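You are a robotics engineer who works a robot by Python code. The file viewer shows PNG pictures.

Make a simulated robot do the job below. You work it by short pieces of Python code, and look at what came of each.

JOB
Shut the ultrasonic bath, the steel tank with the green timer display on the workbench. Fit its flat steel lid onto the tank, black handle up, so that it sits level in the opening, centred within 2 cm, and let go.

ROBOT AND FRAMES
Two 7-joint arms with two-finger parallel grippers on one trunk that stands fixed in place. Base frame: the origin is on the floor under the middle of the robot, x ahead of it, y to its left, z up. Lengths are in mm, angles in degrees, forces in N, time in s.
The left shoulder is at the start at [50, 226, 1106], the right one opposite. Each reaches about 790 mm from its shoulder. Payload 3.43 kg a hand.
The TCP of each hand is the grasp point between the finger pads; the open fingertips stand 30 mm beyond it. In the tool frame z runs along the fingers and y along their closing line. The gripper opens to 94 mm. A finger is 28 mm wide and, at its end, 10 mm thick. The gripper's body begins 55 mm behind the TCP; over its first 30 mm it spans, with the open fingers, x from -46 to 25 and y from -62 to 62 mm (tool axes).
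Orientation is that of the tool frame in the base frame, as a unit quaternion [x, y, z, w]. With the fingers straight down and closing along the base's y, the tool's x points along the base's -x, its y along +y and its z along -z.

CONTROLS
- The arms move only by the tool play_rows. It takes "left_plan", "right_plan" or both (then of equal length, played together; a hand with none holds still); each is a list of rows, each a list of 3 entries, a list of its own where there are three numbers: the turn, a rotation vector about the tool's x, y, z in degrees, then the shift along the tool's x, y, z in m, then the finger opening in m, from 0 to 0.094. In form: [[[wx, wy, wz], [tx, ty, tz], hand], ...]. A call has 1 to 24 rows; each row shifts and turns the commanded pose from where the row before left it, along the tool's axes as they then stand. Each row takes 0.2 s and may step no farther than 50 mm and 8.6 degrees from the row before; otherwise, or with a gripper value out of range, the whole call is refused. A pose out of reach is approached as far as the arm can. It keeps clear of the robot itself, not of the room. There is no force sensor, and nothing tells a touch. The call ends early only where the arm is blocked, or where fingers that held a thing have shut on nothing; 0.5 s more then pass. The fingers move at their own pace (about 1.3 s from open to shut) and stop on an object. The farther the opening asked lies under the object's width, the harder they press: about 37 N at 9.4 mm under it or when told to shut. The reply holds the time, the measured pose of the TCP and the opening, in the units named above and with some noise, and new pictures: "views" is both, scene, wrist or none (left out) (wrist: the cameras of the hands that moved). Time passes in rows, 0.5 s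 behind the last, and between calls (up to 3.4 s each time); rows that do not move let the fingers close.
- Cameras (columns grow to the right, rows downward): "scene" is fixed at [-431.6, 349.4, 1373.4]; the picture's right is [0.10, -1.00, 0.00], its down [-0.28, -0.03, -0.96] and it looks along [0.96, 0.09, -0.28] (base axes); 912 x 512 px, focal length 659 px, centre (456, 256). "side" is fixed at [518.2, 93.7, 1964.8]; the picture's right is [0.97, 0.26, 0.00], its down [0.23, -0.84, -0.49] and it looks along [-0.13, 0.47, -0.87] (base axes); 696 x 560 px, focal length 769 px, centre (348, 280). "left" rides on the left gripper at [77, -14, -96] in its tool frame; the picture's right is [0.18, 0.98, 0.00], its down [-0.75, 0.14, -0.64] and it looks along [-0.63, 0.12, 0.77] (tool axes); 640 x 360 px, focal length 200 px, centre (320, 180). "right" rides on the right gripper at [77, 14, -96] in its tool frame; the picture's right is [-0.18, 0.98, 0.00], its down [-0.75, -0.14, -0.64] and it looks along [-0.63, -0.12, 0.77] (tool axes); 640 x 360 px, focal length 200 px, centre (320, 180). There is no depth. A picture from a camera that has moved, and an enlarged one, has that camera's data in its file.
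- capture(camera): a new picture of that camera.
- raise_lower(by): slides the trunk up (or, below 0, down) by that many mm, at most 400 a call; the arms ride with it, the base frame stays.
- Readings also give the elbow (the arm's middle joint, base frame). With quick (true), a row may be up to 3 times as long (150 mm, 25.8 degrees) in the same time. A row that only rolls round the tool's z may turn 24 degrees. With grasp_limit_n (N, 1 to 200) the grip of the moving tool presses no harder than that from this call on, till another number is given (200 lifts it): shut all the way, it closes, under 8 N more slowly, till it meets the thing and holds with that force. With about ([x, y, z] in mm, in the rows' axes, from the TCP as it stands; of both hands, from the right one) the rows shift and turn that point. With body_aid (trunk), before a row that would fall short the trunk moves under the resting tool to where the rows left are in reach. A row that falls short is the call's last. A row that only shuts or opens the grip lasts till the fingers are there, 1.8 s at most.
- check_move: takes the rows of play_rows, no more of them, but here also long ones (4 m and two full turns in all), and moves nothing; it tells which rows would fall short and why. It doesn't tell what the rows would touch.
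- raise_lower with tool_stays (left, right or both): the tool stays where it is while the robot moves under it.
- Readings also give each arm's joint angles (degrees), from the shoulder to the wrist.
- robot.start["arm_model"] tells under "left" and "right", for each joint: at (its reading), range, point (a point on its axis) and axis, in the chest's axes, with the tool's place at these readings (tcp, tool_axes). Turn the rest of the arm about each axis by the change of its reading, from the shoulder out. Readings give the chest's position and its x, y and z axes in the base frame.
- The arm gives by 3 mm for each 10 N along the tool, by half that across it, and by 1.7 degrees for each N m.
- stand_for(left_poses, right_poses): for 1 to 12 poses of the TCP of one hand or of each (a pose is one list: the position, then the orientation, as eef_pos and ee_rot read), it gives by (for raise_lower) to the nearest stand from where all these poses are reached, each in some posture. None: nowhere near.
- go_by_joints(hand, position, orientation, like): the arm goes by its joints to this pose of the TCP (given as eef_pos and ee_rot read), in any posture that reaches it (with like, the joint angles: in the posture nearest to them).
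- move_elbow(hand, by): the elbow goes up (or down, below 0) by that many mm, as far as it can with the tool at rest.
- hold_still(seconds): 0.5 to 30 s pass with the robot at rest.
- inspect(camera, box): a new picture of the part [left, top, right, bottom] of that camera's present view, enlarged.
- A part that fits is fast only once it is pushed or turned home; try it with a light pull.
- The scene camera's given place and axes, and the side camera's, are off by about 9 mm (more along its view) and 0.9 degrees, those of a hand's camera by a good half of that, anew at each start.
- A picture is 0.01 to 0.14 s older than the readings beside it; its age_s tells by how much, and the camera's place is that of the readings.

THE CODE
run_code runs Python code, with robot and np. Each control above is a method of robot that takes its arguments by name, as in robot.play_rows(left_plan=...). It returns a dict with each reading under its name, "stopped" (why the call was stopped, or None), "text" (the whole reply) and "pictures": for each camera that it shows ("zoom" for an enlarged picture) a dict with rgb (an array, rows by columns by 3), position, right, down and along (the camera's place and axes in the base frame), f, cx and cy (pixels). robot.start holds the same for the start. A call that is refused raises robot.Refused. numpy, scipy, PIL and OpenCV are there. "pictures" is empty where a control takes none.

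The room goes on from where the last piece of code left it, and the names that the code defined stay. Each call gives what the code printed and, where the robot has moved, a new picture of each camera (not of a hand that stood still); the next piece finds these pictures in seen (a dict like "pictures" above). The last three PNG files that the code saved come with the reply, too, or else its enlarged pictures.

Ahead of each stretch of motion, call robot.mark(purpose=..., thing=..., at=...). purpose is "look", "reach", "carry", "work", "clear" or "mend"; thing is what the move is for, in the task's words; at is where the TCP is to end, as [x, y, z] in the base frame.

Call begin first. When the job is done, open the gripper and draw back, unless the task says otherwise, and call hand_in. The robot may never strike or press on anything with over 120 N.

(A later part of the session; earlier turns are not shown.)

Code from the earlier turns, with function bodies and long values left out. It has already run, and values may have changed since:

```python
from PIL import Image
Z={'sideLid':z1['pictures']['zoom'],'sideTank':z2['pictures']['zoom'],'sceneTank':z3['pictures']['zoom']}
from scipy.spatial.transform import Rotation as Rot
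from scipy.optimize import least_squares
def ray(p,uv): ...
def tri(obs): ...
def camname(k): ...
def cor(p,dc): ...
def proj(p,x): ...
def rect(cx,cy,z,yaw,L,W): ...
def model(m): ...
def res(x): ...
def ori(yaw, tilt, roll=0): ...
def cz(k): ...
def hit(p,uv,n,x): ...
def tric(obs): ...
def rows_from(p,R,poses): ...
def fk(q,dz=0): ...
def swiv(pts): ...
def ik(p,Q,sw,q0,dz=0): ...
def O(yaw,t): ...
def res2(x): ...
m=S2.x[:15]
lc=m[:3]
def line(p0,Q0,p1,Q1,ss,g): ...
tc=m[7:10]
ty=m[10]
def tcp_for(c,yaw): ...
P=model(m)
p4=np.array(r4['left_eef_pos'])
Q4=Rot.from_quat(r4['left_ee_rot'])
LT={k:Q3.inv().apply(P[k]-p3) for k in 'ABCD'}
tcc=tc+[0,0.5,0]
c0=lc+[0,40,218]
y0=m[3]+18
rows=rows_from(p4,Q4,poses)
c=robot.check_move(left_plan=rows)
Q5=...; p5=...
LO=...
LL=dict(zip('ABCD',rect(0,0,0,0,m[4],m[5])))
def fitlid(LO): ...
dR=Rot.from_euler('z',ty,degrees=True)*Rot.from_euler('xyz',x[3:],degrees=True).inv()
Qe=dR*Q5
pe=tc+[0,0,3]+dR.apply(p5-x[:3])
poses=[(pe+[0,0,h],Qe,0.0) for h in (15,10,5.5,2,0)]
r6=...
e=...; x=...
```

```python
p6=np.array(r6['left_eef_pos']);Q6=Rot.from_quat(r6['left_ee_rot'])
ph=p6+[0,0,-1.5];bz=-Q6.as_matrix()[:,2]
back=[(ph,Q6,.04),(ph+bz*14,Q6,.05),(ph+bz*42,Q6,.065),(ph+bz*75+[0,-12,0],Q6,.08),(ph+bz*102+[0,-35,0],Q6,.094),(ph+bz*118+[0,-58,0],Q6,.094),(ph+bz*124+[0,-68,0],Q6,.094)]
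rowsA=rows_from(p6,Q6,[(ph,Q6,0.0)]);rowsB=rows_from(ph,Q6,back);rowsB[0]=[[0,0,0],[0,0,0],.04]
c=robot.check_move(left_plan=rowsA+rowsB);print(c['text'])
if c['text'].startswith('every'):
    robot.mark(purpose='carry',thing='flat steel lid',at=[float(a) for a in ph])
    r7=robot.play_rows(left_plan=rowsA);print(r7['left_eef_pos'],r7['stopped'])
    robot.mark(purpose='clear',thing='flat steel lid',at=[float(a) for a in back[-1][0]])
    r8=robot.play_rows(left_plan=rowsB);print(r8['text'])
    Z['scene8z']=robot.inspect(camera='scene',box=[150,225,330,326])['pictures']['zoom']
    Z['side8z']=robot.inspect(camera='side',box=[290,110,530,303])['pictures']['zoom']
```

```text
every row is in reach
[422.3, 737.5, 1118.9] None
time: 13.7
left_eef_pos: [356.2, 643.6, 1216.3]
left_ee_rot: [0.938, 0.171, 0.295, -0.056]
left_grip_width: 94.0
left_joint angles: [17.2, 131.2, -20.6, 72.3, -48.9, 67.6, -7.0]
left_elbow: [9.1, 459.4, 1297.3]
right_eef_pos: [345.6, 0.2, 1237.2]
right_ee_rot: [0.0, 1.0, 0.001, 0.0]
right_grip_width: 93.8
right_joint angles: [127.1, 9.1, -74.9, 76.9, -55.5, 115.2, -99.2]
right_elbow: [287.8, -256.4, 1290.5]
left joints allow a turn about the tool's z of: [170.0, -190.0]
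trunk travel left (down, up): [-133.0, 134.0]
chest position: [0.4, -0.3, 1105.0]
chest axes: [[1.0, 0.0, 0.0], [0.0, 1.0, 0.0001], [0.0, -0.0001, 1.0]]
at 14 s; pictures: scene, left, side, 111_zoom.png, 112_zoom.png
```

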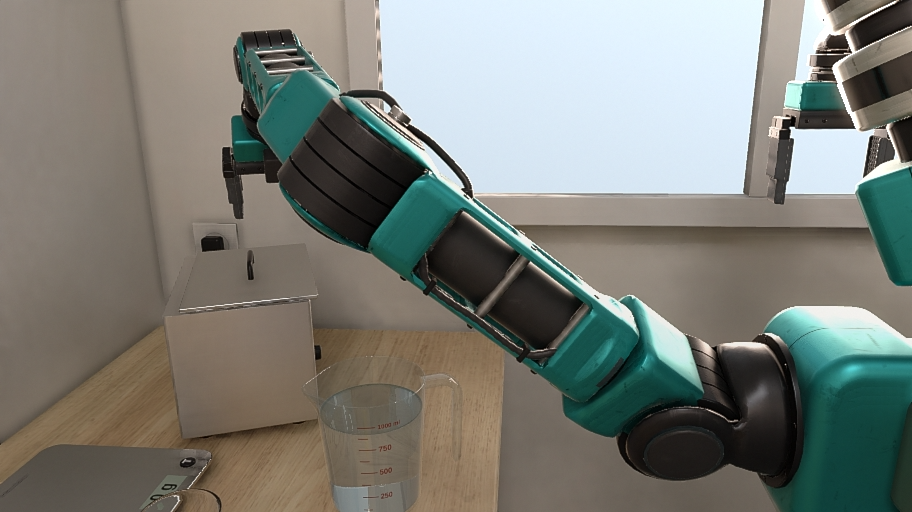

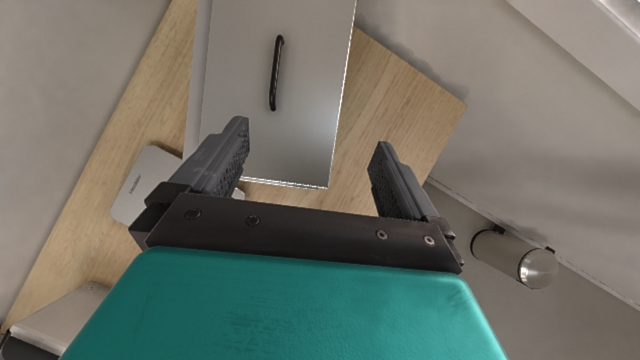

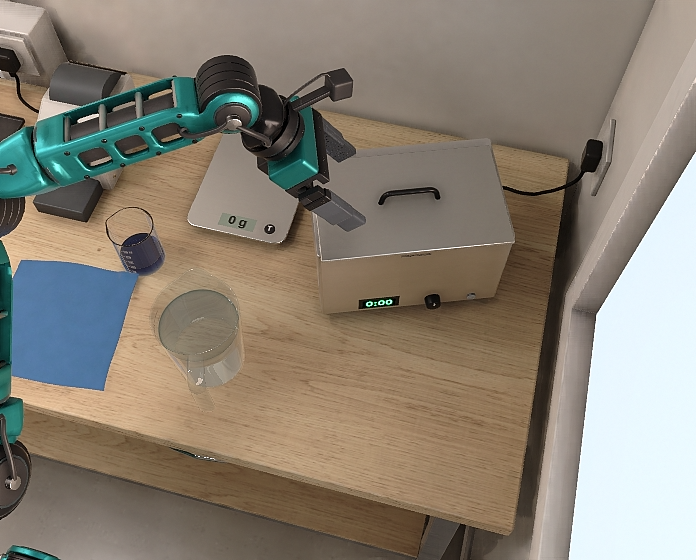

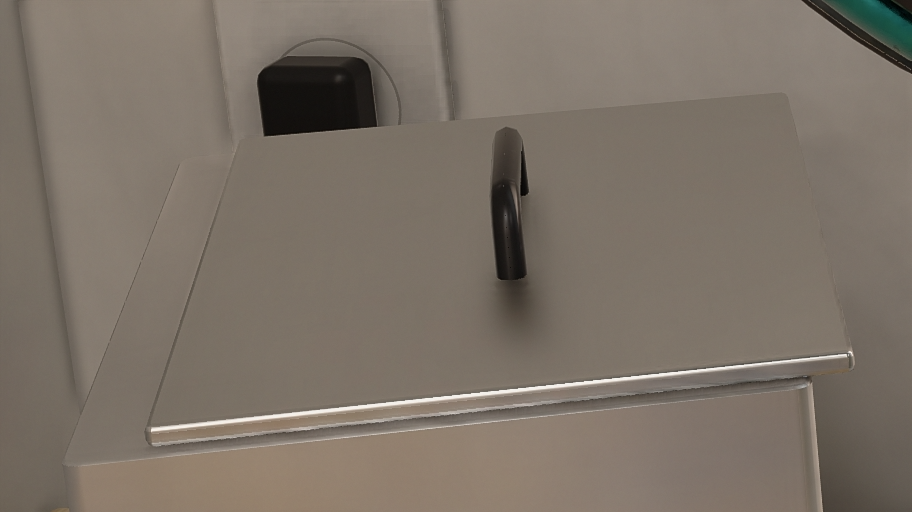

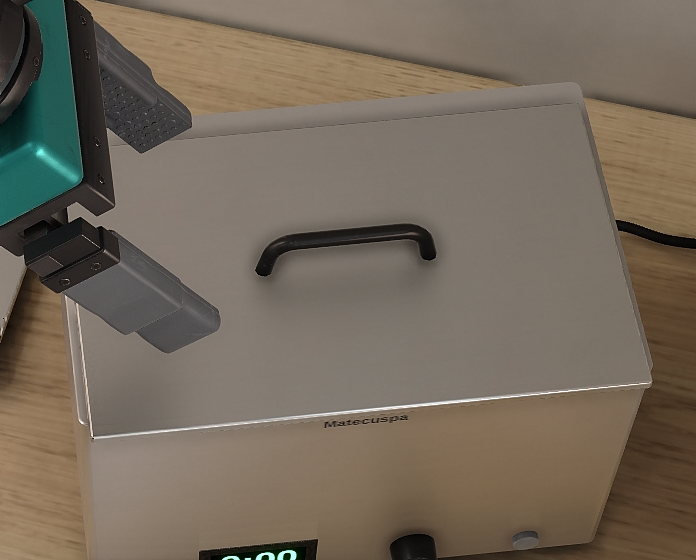

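```python
Z['left8']=seen['left']
x8,e=fitlid([('A','side8z',(92,437)),('C','side8z',(579,103)),('D','side8z',(651,382)),('A','scene8z',(851,351)),('B','scene8z',(147,427)),('C','scene8z',(239,139)),('D','scene8z',(786,92))]);print(x8,x8[:3]-tc,e)
ut=np.array([np.cos(np.radians(ty)),np.sin(np.radians(ty)),0]);vt=np.array([-ut[1],ut[0],0]);print((x8[:3]-tc)@ut,(x8[:3]-tc)@vt)
_=robot.inspect(camera='scene',box=[160,250,320,340])
Z['left8z']=robot.inspect(camera='left',box=[150,0,400,210])['pictures']['zoom']
a=Image.fromarray(Z['scene6z']['rgb']).crop((350,130,560,310)).resize((840,720),Image.LANCZOS)
a=Image.fromarray((255*(np.array(a)/255.)**0.6).astype('uint8'));a.save('fing.png')
Image.fromarray(_['pictures']['zoom']['rgb']).save('edge.png');Image.fromarray(Z['left8z']['rgb']).save('l8.png')
```

```text
[ 436.2  727.2 1083.8   -0.2   -0.    21.3] [  4.9 -13.3   6.2] [-0.5 -1.1 -0.7  0.2  0.1 -1.5 -1.   0.8  1.6 -0.6  2.5 -0.  -2.   0.3]
-0.21151576796275615 -14.183659427948156
at 14 s; pictures: fing.png, edge.png, l8.png
```

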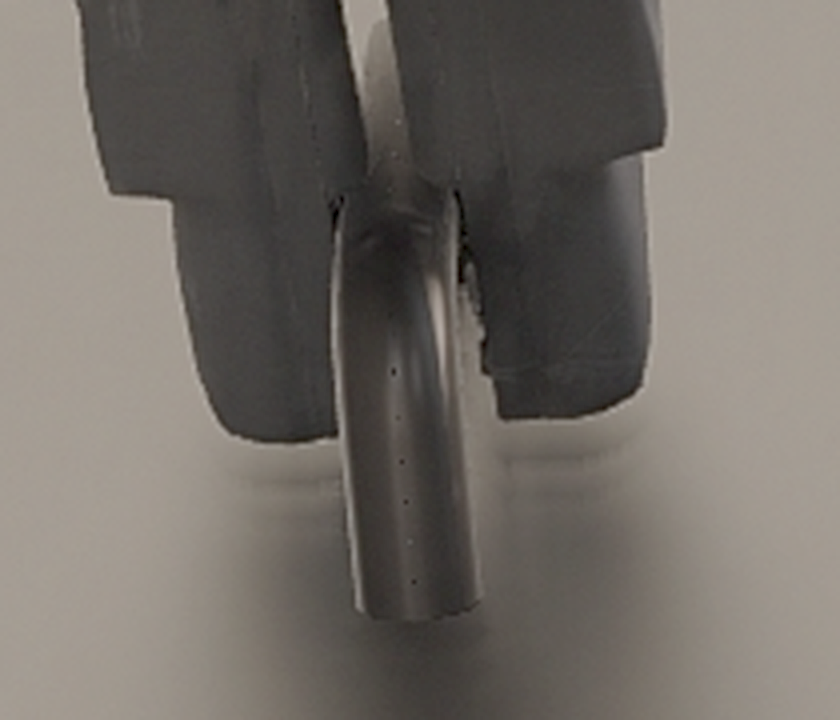

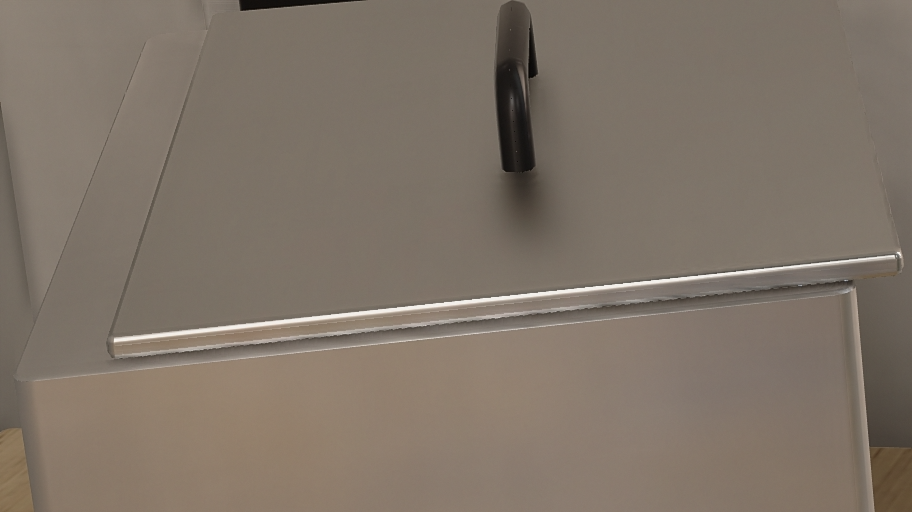

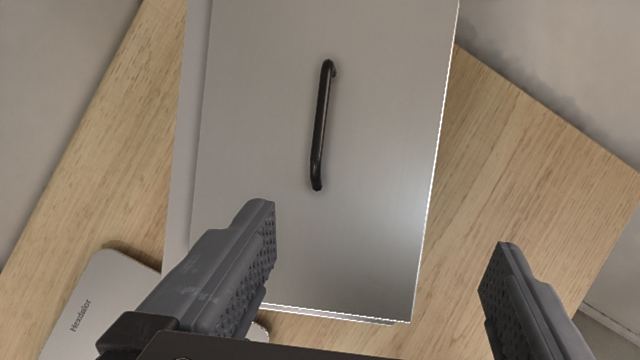

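```python
robot.hold_still(seconds=1.5)
import cv2
n=robot.inspect(camera='scene',box=[150,225,330,326])['pictures']['zoom']
def shift(a,b,box,pad=8):
    l,t,r,bt=box;g=lambda i:cv2.cvtColor(np.ascontiguousarray(i),cv2.COLOR_RGB2GRAY)
    R=cv2.matchTemplate(g(b)[t-pad:bt+pad,l-pad:r+pad],g(a)[t:bt,l:r],cv2.TM_CCOEFF_NORMED);_,mx,_,loc=cv2.minMaxLoc(R);return loc[0]-pad,loc[1]-pad,round(mx,2)
print('lid handle',shift(Z['scene8z']['rgb'],n['rgb'],(470,120,550,300)),'corner',shift(Z['scene8z']['rgb'],n['rgb'],(800,330,870,390)))
s=robot.capture(camera='side')['pictures']['side']
for k,b in dict(tank=(330,270,495,318),jug=(160,285,248,390),beaker=(104,205,168,280),scale=(190,195,285,245),cloth=(30,330,130,392)).items(): print(k,shift(Z['side1']['rgb'],s['rgb'],b),shift(Z['side0']['rgb'],s['rgb'],b))
# independent check: rim strip laid bare at the back, in the hand camera
a=hit(cz('left8z'),(174,130),[0,0,1],tc);b=hit(cz('left8z'),(201,130),[0,0,1],tc+[0,0,5]);c=hit(cz('left8z'),(438,150),[0,0,1],tc+[0,0,5])
print('tank back edge',(a-tc)@vt,'lid edges',(b-tc)@vt,(c-tc)@vt,'lid offset',((b+c)/2-tc)@vt)
```

```text
lid handle (0, 0, 1.0) corner (0, 0, 1.0)
tank (0, 0, 0.96) (0, 0, 0.98)
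jug (-8, 8, 0.58) (8, -8, 0.07)
beaker (-5, -1, 0.28) (0, 0, 0.94)
scale (0, 0, 0.84) (0, 0, 1.0)
cloth (0, 0, 0.99) (0, 0, 0.38)
tank back edge 89.11552049216337 lid edges 68.9701867383955 -99.23181418602574 lid offset -15.130813723815079
at 15 s; pictures: scene, side, 117_zoom.png
```

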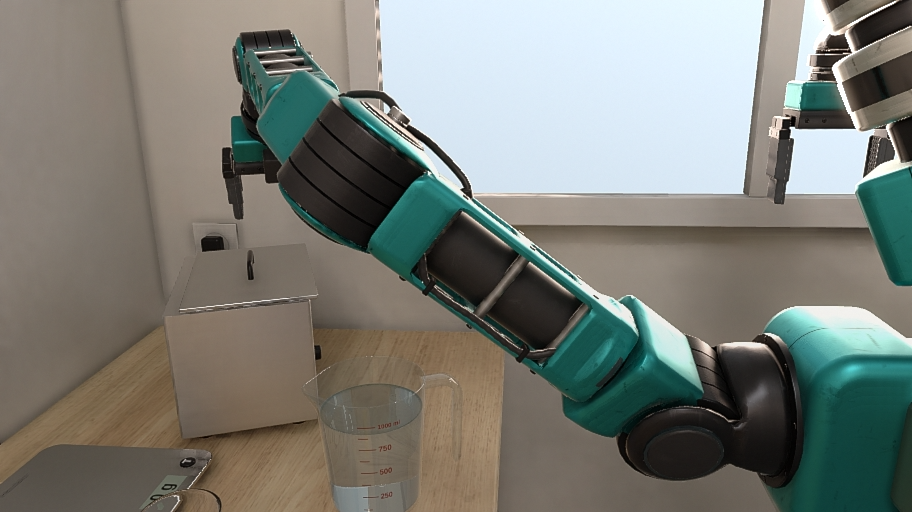

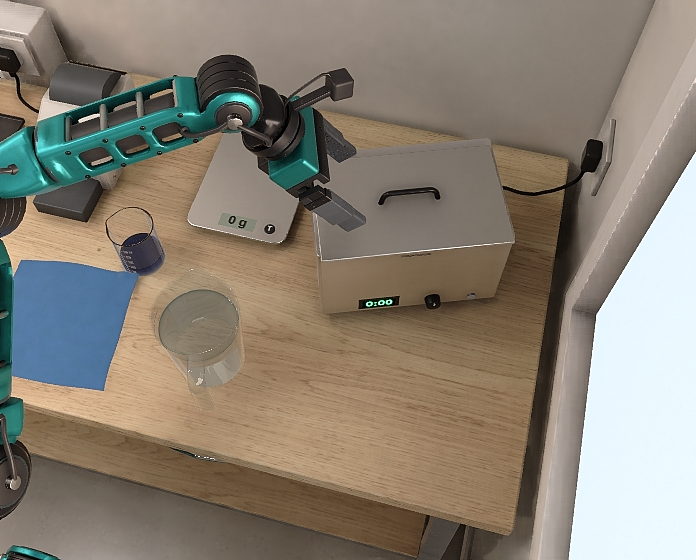

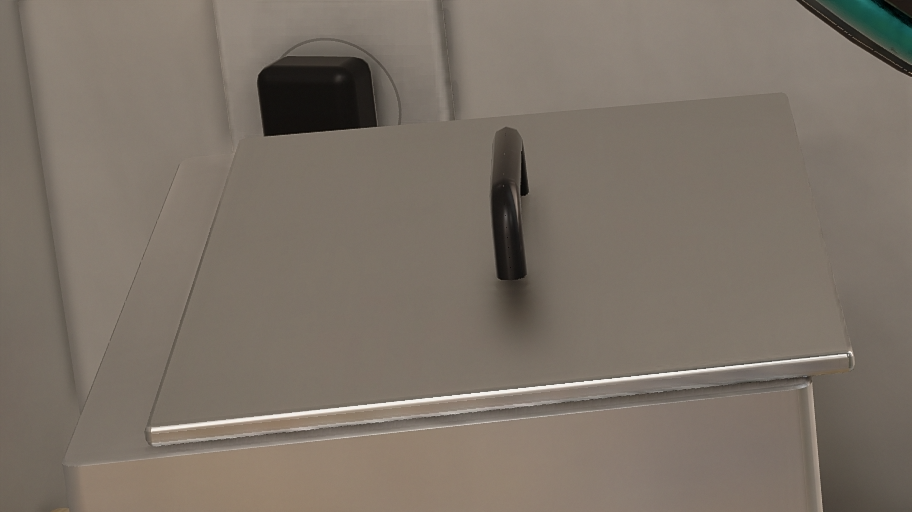

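Request:
hand_in()

```text
Handed in.
```

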